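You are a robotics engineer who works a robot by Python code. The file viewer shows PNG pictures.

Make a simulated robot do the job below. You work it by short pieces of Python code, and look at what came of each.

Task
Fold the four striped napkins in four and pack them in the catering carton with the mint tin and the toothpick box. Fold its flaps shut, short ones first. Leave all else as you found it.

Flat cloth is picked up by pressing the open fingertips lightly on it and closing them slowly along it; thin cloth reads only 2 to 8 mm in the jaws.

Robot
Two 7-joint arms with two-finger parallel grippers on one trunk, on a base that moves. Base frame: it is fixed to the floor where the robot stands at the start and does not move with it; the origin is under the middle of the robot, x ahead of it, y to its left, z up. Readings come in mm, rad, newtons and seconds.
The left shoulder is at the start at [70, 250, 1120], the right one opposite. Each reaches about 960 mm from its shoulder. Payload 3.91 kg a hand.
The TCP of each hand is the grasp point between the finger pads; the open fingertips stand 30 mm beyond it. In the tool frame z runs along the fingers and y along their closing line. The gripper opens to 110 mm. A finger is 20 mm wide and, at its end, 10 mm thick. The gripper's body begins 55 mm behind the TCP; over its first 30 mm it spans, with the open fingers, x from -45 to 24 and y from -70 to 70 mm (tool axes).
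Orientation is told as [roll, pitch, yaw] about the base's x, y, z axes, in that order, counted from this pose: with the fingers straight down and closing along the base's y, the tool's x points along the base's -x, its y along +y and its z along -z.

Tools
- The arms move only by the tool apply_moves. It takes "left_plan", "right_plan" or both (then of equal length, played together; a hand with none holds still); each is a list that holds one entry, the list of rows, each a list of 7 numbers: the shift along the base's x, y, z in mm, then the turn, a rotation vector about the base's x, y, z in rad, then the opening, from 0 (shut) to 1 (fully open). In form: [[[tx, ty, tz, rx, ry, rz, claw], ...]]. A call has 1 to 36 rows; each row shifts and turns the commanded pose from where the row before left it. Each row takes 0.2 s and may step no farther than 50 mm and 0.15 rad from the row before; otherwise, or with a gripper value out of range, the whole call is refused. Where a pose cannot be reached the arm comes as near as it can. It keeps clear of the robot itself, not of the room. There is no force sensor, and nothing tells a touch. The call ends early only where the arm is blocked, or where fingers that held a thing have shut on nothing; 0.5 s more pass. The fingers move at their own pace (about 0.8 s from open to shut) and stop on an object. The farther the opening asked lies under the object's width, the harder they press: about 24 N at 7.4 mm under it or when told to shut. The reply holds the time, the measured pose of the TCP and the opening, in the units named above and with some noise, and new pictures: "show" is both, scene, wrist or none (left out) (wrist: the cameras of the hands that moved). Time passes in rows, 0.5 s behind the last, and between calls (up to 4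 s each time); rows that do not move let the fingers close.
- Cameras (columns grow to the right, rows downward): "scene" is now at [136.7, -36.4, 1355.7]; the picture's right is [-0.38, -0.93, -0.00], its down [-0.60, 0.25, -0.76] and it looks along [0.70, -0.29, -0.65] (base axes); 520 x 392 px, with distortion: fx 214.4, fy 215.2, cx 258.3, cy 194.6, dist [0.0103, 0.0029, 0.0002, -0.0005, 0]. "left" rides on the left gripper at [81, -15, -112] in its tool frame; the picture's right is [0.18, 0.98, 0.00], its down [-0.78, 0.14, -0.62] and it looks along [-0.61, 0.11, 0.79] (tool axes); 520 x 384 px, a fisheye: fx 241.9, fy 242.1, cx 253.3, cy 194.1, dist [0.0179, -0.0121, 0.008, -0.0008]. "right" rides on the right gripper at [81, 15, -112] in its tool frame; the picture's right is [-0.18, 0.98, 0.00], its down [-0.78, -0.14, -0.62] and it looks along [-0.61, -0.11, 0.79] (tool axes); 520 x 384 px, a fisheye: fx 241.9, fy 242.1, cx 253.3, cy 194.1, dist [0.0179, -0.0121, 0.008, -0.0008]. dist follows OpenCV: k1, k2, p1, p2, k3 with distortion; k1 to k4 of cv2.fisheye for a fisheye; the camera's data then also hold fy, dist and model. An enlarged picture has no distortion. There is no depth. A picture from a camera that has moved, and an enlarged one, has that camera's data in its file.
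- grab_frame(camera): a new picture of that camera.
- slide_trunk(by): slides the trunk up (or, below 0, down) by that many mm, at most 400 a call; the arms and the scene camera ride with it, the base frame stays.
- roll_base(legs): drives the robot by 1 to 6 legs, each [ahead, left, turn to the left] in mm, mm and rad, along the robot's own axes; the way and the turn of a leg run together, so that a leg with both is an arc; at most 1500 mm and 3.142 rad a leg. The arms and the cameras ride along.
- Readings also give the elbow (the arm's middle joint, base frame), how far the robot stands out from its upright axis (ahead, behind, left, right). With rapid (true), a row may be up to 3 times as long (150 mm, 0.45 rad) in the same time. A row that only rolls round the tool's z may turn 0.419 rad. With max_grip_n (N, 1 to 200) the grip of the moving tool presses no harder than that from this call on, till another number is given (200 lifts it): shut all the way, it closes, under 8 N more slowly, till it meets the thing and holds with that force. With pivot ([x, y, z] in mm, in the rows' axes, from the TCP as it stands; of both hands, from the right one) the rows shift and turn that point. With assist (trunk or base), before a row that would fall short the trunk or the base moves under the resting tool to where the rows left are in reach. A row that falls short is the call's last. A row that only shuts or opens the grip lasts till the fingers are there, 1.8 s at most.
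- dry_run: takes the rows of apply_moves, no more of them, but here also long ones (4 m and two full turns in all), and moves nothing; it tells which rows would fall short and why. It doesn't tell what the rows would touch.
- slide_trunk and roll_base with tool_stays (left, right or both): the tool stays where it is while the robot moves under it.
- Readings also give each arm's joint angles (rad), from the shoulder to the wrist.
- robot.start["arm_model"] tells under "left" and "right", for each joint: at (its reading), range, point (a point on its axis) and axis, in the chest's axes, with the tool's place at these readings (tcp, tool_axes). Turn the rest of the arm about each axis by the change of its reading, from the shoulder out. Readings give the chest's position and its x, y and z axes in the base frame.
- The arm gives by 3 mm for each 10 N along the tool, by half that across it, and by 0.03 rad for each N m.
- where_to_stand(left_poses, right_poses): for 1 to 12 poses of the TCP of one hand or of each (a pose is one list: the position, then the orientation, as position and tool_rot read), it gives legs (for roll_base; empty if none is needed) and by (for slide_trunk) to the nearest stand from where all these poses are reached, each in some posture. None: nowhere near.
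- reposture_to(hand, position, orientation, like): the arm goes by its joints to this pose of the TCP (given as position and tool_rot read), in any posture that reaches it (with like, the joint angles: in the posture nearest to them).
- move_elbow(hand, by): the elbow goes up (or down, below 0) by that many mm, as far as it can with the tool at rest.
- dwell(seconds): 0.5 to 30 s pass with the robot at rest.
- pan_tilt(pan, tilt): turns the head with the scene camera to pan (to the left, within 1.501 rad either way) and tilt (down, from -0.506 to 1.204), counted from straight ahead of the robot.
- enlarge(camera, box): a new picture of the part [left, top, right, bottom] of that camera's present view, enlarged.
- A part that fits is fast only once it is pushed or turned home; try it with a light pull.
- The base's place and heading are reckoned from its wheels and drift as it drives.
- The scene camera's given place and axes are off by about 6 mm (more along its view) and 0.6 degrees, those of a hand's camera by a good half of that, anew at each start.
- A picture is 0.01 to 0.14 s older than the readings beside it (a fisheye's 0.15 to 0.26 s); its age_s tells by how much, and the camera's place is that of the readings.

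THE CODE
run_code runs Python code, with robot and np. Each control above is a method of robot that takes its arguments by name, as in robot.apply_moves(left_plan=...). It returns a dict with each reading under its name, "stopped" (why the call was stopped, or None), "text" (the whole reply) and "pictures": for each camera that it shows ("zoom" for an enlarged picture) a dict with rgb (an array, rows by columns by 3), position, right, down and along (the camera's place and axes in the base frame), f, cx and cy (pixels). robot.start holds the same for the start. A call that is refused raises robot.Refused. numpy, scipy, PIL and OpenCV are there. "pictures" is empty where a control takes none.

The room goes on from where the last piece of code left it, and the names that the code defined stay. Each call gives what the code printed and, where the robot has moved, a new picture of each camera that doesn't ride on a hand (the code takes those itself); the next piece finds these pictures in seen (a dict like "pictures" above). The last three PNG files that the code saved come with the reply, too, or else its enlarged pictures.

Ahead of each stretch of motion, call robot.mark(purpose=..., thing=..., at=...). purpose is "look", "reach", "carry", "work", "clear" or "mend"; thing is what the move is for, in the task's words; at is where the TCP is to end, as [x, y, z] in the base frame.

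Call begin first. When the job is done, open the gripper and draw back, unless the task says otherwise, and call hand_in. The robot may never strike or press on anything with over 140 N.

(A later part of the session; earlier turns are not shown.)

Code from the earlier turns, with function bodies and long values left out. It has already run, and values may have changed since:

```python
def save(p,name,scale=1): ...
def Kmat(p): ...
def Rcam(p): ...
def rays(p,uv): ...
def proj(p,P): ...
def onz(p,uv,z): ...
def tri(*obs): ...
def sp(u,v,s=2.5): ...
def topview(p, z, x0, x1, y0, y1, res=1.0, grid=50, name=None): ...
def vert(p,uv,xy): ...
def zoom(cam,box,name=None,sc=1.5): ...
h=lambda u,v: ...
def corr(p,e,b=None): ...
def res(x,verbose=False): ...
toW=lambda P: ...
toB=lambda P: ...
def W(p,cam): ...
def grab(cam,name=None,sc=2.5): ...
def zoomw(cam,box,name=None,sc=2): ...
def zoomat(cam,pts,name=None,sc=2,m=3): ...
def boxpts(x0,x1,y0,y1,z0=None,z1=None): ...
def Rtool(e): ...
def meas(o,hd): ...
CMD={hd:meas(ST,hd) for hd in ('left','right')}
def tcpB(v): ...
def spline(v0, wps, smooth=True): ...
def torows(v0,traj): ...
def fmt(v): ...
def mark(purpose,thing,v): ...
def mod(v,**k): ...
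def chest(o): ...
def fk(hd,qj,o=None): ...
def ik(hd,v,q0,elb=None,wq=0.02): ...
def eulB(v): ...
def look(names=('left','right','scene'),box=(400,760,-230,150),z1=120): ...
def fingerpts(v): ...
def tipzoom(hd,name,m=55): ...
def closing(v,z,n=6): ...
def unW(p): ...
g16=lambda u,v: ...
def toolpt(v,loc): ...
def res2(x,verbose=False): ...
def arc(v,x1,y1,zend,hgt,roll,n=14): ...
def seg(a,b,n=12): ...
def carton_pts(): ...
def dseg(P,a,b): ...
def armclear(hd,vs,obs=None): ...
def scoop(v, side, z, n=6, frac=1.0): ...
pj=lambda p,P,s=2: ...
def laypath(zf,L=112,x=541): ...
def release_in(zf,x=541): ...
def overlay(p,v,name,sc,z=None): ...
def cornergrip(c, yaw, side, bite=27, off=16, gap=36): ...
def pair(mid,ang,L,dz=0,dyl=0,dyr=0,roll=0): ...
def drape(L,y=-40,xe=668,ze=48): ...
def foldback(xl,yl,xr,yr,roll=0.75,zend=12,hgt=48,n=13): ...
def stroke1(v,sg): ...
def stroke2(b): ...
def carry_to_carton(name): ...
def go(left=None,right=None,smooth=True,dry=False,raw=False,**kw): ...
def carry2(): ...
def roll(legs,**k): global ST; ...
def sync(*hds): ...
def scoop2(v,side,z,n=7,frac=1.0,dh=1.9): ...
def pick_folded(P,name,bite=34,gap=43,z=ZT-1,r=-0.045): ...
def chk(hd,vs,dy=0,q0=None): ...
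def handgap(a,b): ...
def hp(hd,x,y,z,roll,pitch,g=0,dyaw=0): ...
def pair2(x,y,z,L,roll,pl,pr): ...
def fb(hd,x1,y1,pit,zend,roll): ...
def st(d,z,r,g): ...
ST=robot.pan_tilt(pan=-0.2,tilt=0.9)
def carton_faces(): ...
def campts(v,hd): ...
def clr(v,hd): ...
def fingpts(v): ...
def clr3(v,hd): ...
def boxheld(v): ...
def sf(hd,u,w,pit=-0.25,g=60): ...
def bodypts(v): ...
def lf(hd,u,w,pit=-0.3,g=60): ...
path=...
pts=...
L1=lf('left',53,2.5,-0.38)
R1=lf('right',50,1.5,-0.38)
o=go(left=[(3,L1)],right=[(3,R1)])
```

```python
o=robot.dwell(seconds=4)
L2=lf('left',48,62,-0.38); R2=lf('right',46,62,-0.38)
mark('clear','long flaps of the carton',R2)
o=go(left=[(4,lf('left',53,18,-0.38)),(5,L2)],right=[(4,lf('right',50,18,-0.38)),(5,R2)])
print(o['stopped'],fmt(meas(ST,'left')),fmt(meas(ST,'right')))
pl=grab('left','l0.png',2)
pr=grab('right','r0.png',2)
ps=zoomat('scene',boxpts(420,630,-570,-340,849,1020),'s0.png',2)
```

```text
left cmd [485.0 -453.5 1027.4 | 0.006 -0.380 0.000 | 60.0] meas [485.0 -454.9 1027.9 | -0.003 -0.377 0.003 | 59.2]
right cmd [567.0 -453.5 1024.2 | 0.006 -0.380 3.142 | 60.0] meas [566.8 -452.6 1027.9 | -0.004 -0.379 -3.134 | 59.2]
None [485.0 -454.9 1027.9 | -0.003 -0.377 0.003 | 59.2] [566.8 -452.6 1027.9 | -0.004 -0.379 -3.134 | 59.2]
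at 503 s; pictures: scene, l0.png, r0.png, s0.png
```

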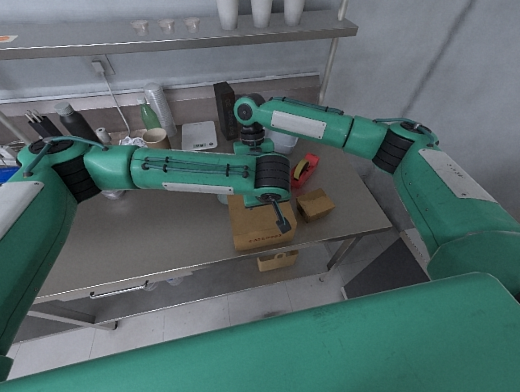

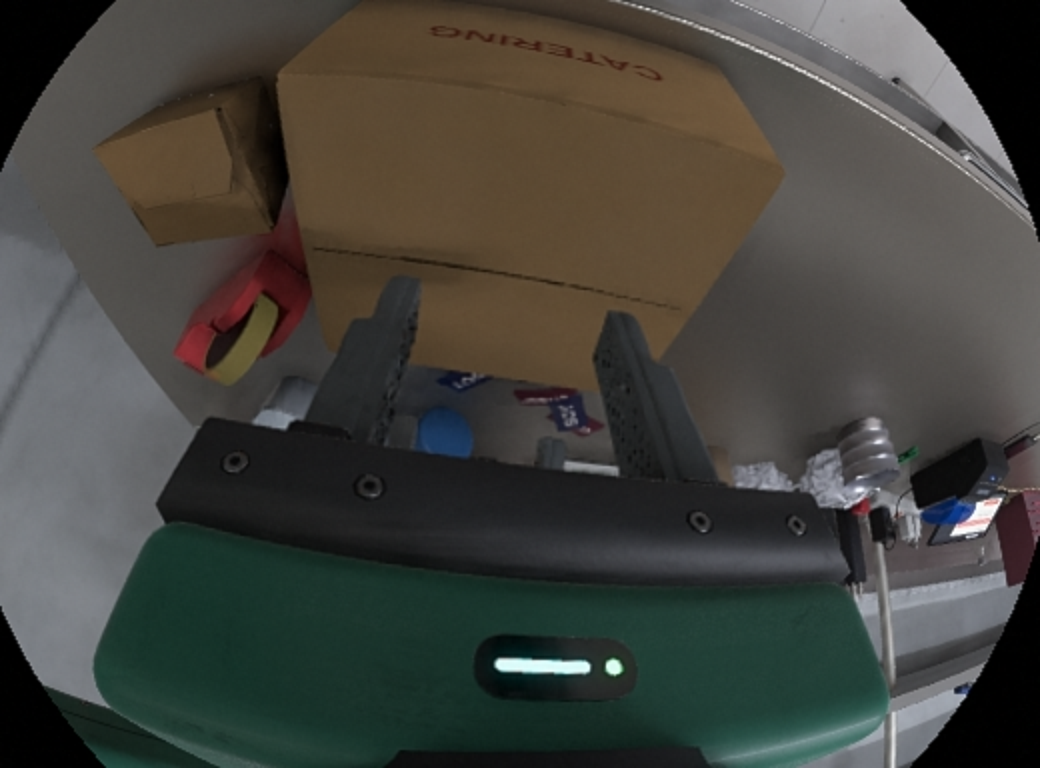

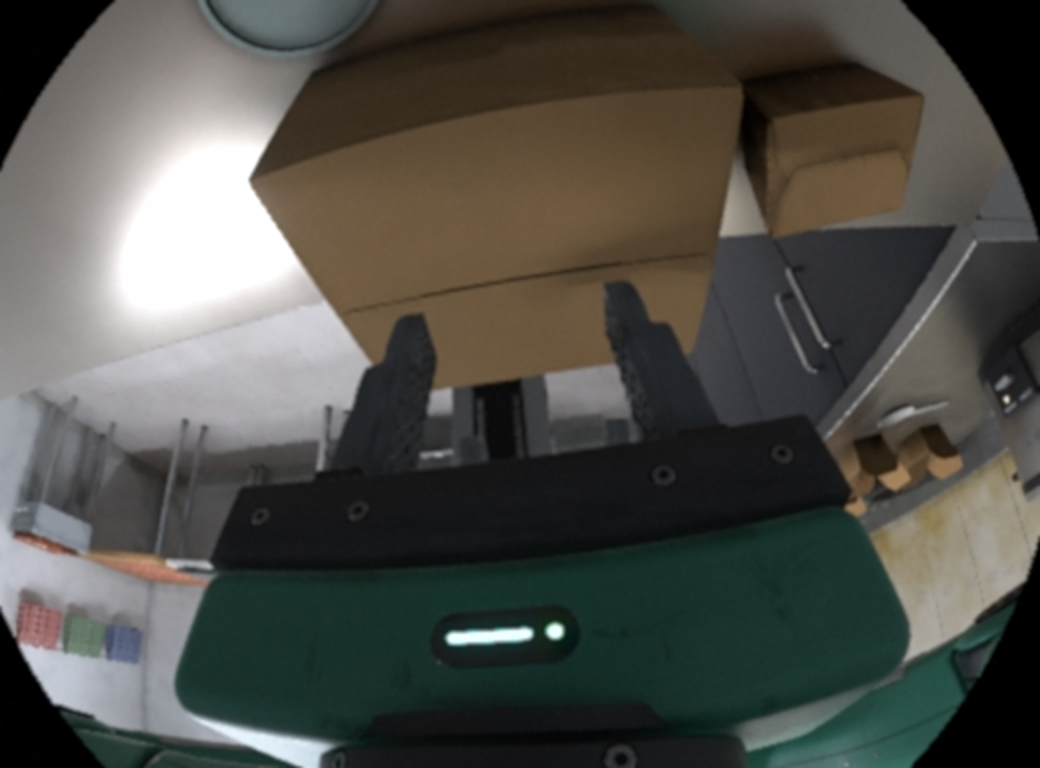

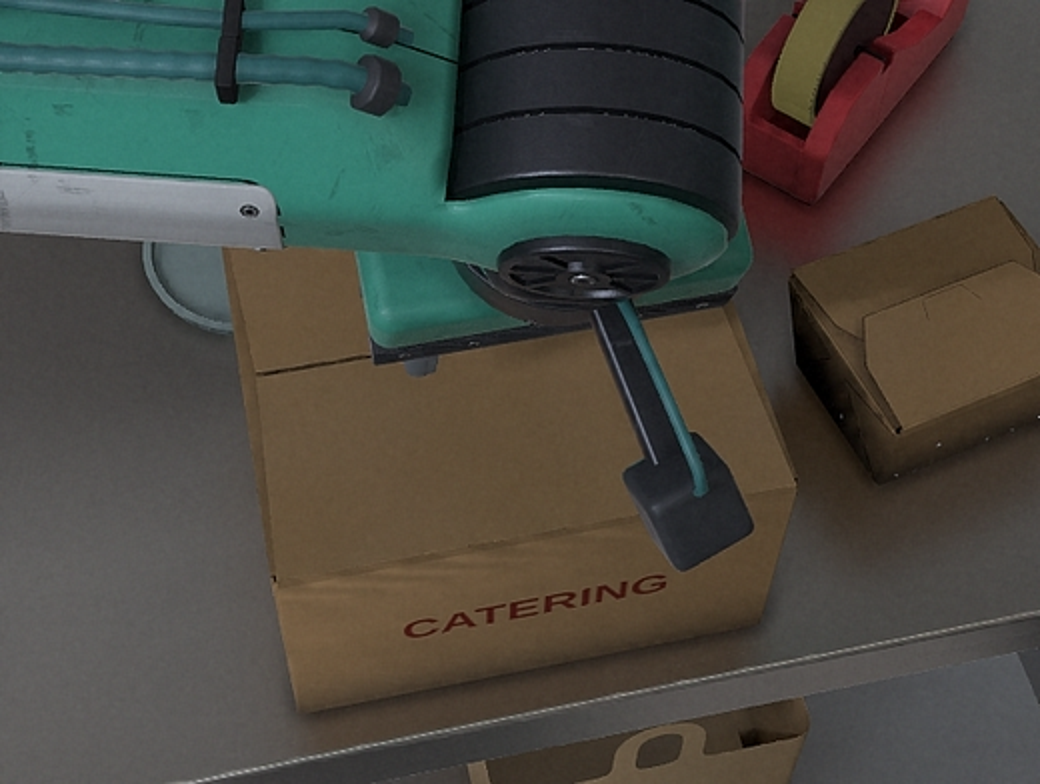

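```python
L3=mod(CMD['left'],x=470,y=-250,z=1085,p=-0.3,g=110)
R3=mod(CMD['right'],x=570,y=-620,z=1110,p=-0.3,g=110)
Lm=mod(CMD['left'],x=478,y=-400,z=1058,p=-0.36,g=80)
Rm=mod(CMD['right'],x=571,y=-495,z=1068,p=-0.36,g=80)
print(handgap(Lm,Rm),handgap(L3,R3))
d=go(left=[(3,Lm),(5,L3)],right=[(3,Rm),(5,R3)],dry=True)
print(d['text'] if isinstance(d,dict) else d)
try:
    print(chk('left',[Lm,L3])); print(chk('right',[Rm,R3]))
except Exception as e: print(e)
```

```text
60.2 227.6
left n 8 max step 36.5 0.014
right n 8 max step 31.6 0.014
every row is in reach
None
left [478.0 -400.0 1058.0 | 0.006 -0.360 0.000 | 80.0] [1.47, 0.21, -1.64, 2.01, 1.1, -1.62, 1.8] err 0.0 elbow [ 465.  -37. 1279.]
left [470.0 -250.0 1085.0 | 0.006 -0.300 0.000 | 110.0] [1.51, 0.64, -1.59, 2.26, 1.2, -1.58, 1.63] err 0.0 elbow [ 405.  119. 1300.]
[ 1.5  0.6 -1.6  2.3  1.2 -1.6  1.6]
right [571.0 -495.0 1068.0 | 0.006 -0.360 3.142 | 80.0] [1.36, 0.52, -1.37, 1.51, 1.68, -1.85, -2.13] err 0.0 elbow [ 421. -786. 1250.]
right [570.0 -620.0 1110.0 | 0.006 -0.300 3.142 | 110.0] [1.4, 0.78, -1.33, 1.61, 1.68, -1.9, -2.28] err 0.0 elbow [ 367. -871. 1277.]
[ 1.4  0.8 -1.3  1.6  1.7 -1.9 -2.3]
at 503 s; pictures: scene
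```

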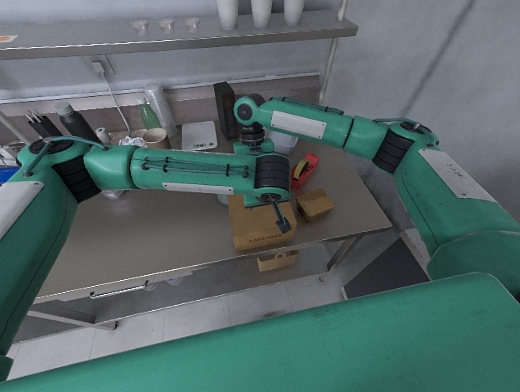

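```python
R3=mod(R3,y=-595)
mark('clear','catering carton',R3)
o=go(left=[(3,Lm),(5,L3)],right=[(3,Rm),(5,R3)])
print(o['stopped'],fmt(meas(ST,'left')),fmt(meas(ST,'right')))
o=robot.dwell(seconds=2)
ps=grab('scene','s1.png',2)
pz=zoomat('scene',boxpts(420,630,-570,-340,849,1020),'s0.png',2)
pl=grab('left','l0.png',2)
```

```text
left cmd [470.0 -250.0 1085.0 | 0.006 -0.300 0.000 | 110.0] meas [470.1 -250.5 1085.4 | 0.000 -0.300 -0.002 | 110.0]
right cmd [570.0 -595.0 1110.0 | 0.006 -0.300 3.142 | 110.0] meas [570.7 -594.9 1113.5 | -0.005 -0.298 -3.135 | 110.0]
None [470.1 -250.5 1085.4 | 0.000 -0.300 -0.002 | 110.0] [570.7 -594.9 1113.5 | -0.005 -0.298 -3.135 | 110.0]
at 508 s; pictures: scene, s1.png, s0.png, l0.png
```

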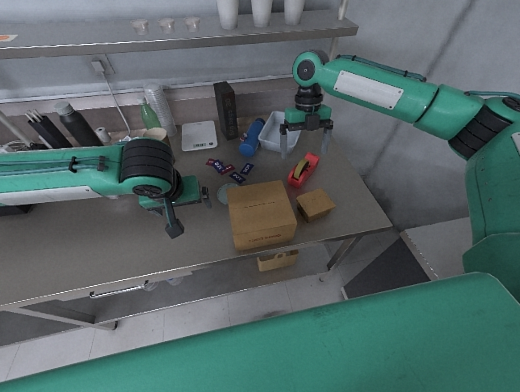

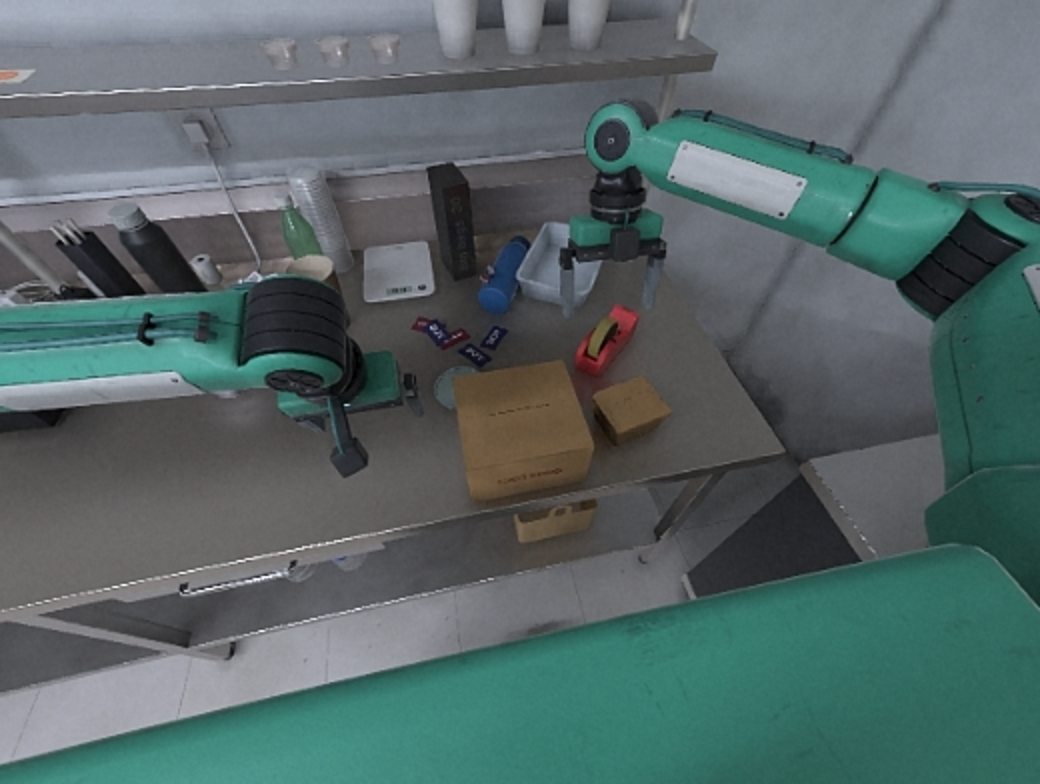

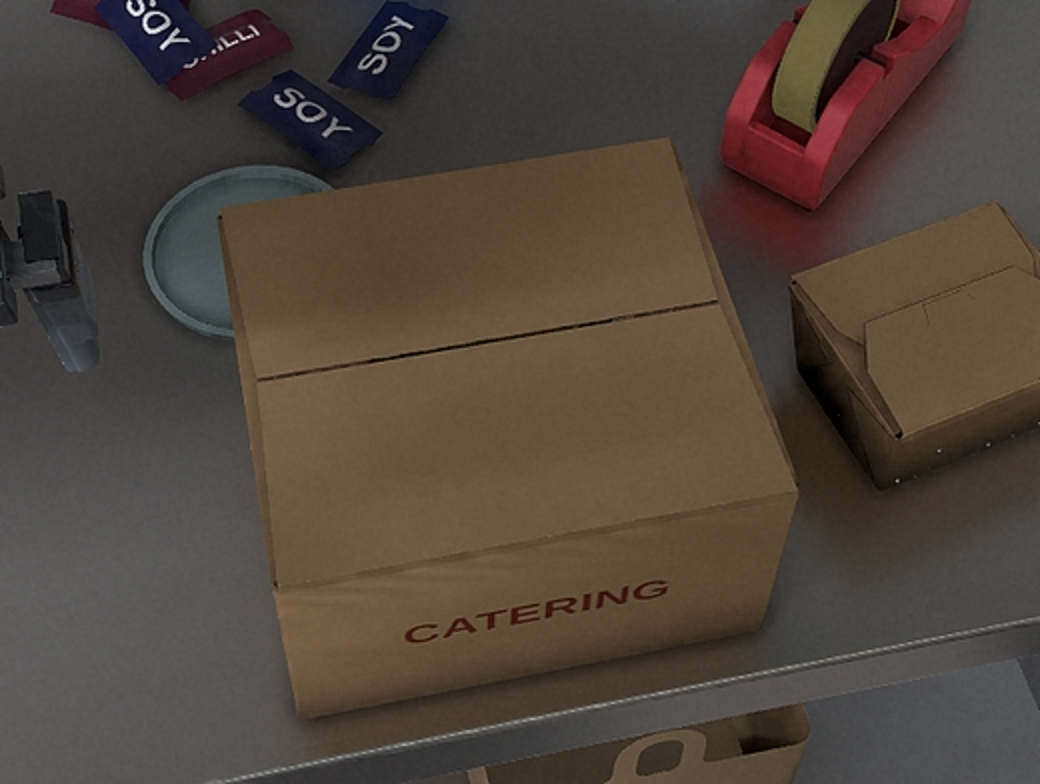

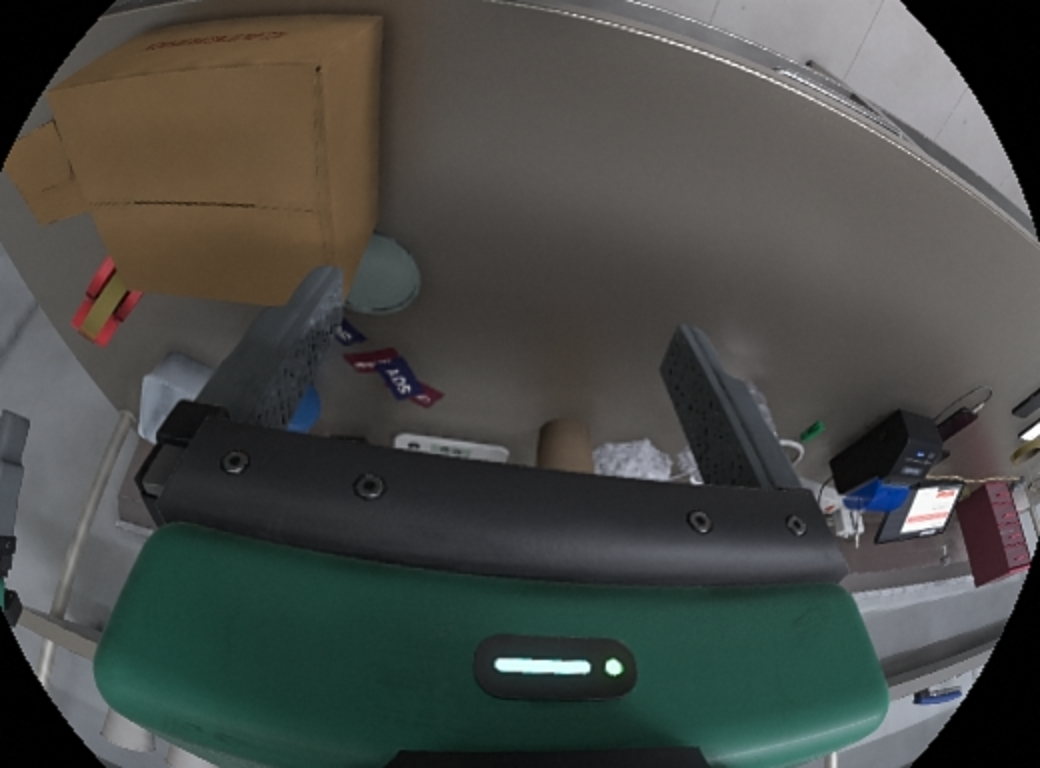

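```python
from PIL import Image
im=Image.fromarray(np.asarray(robot.start['pictures']['scene']['rgb']).astype('uint8'))
im.resize((im.width*2,im.height*2),Image.LANCZOS).save('start.png')
pz=zoomat('scene',boxpts(420,1000,-800,-150,849,1000),'s0.png',2)
```

```text
at 508 s; pictures: start.png, s0.png
```

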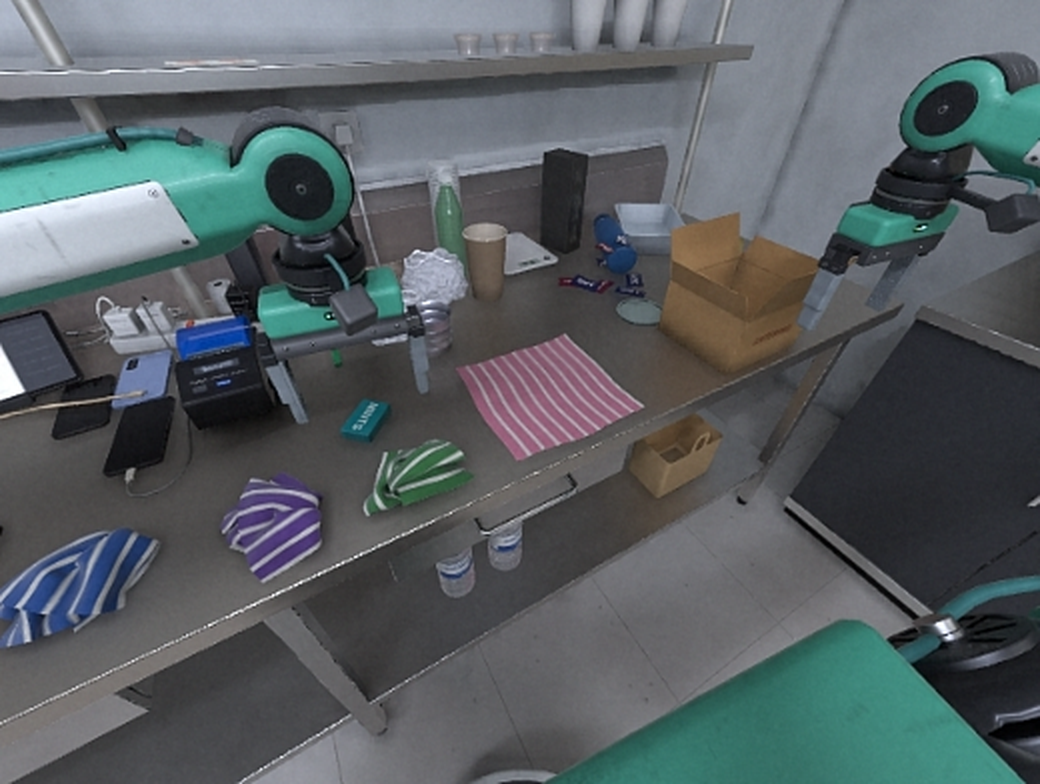

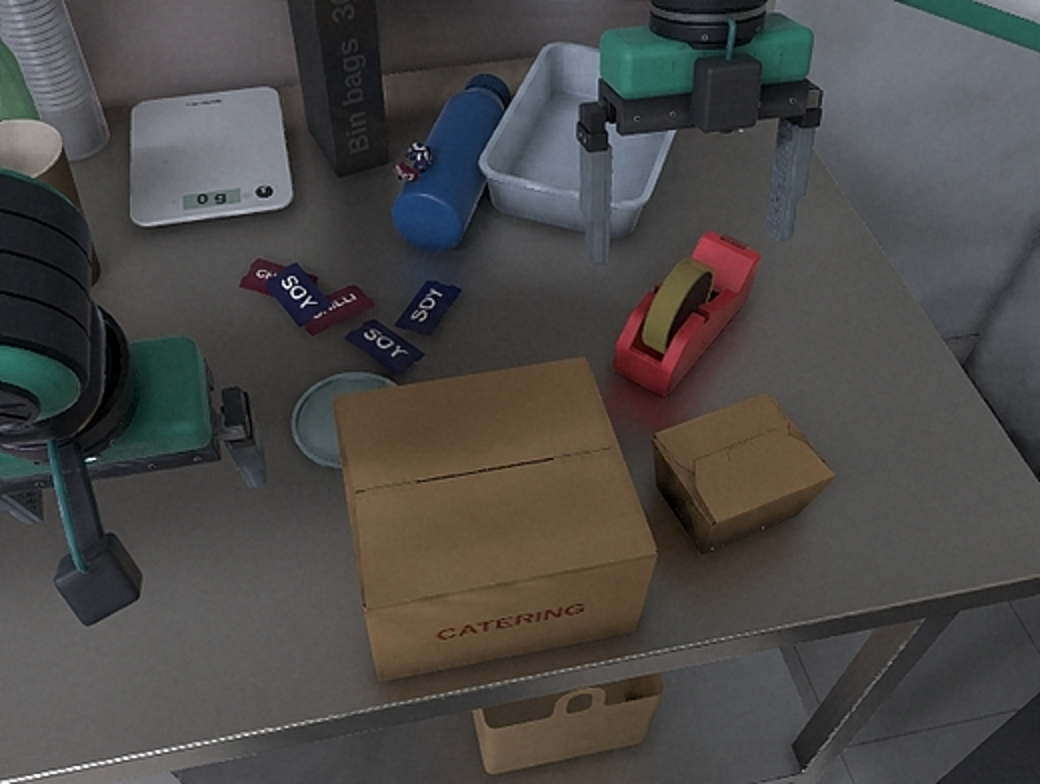

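Request:
hand_in()

```text
Handed in.
```

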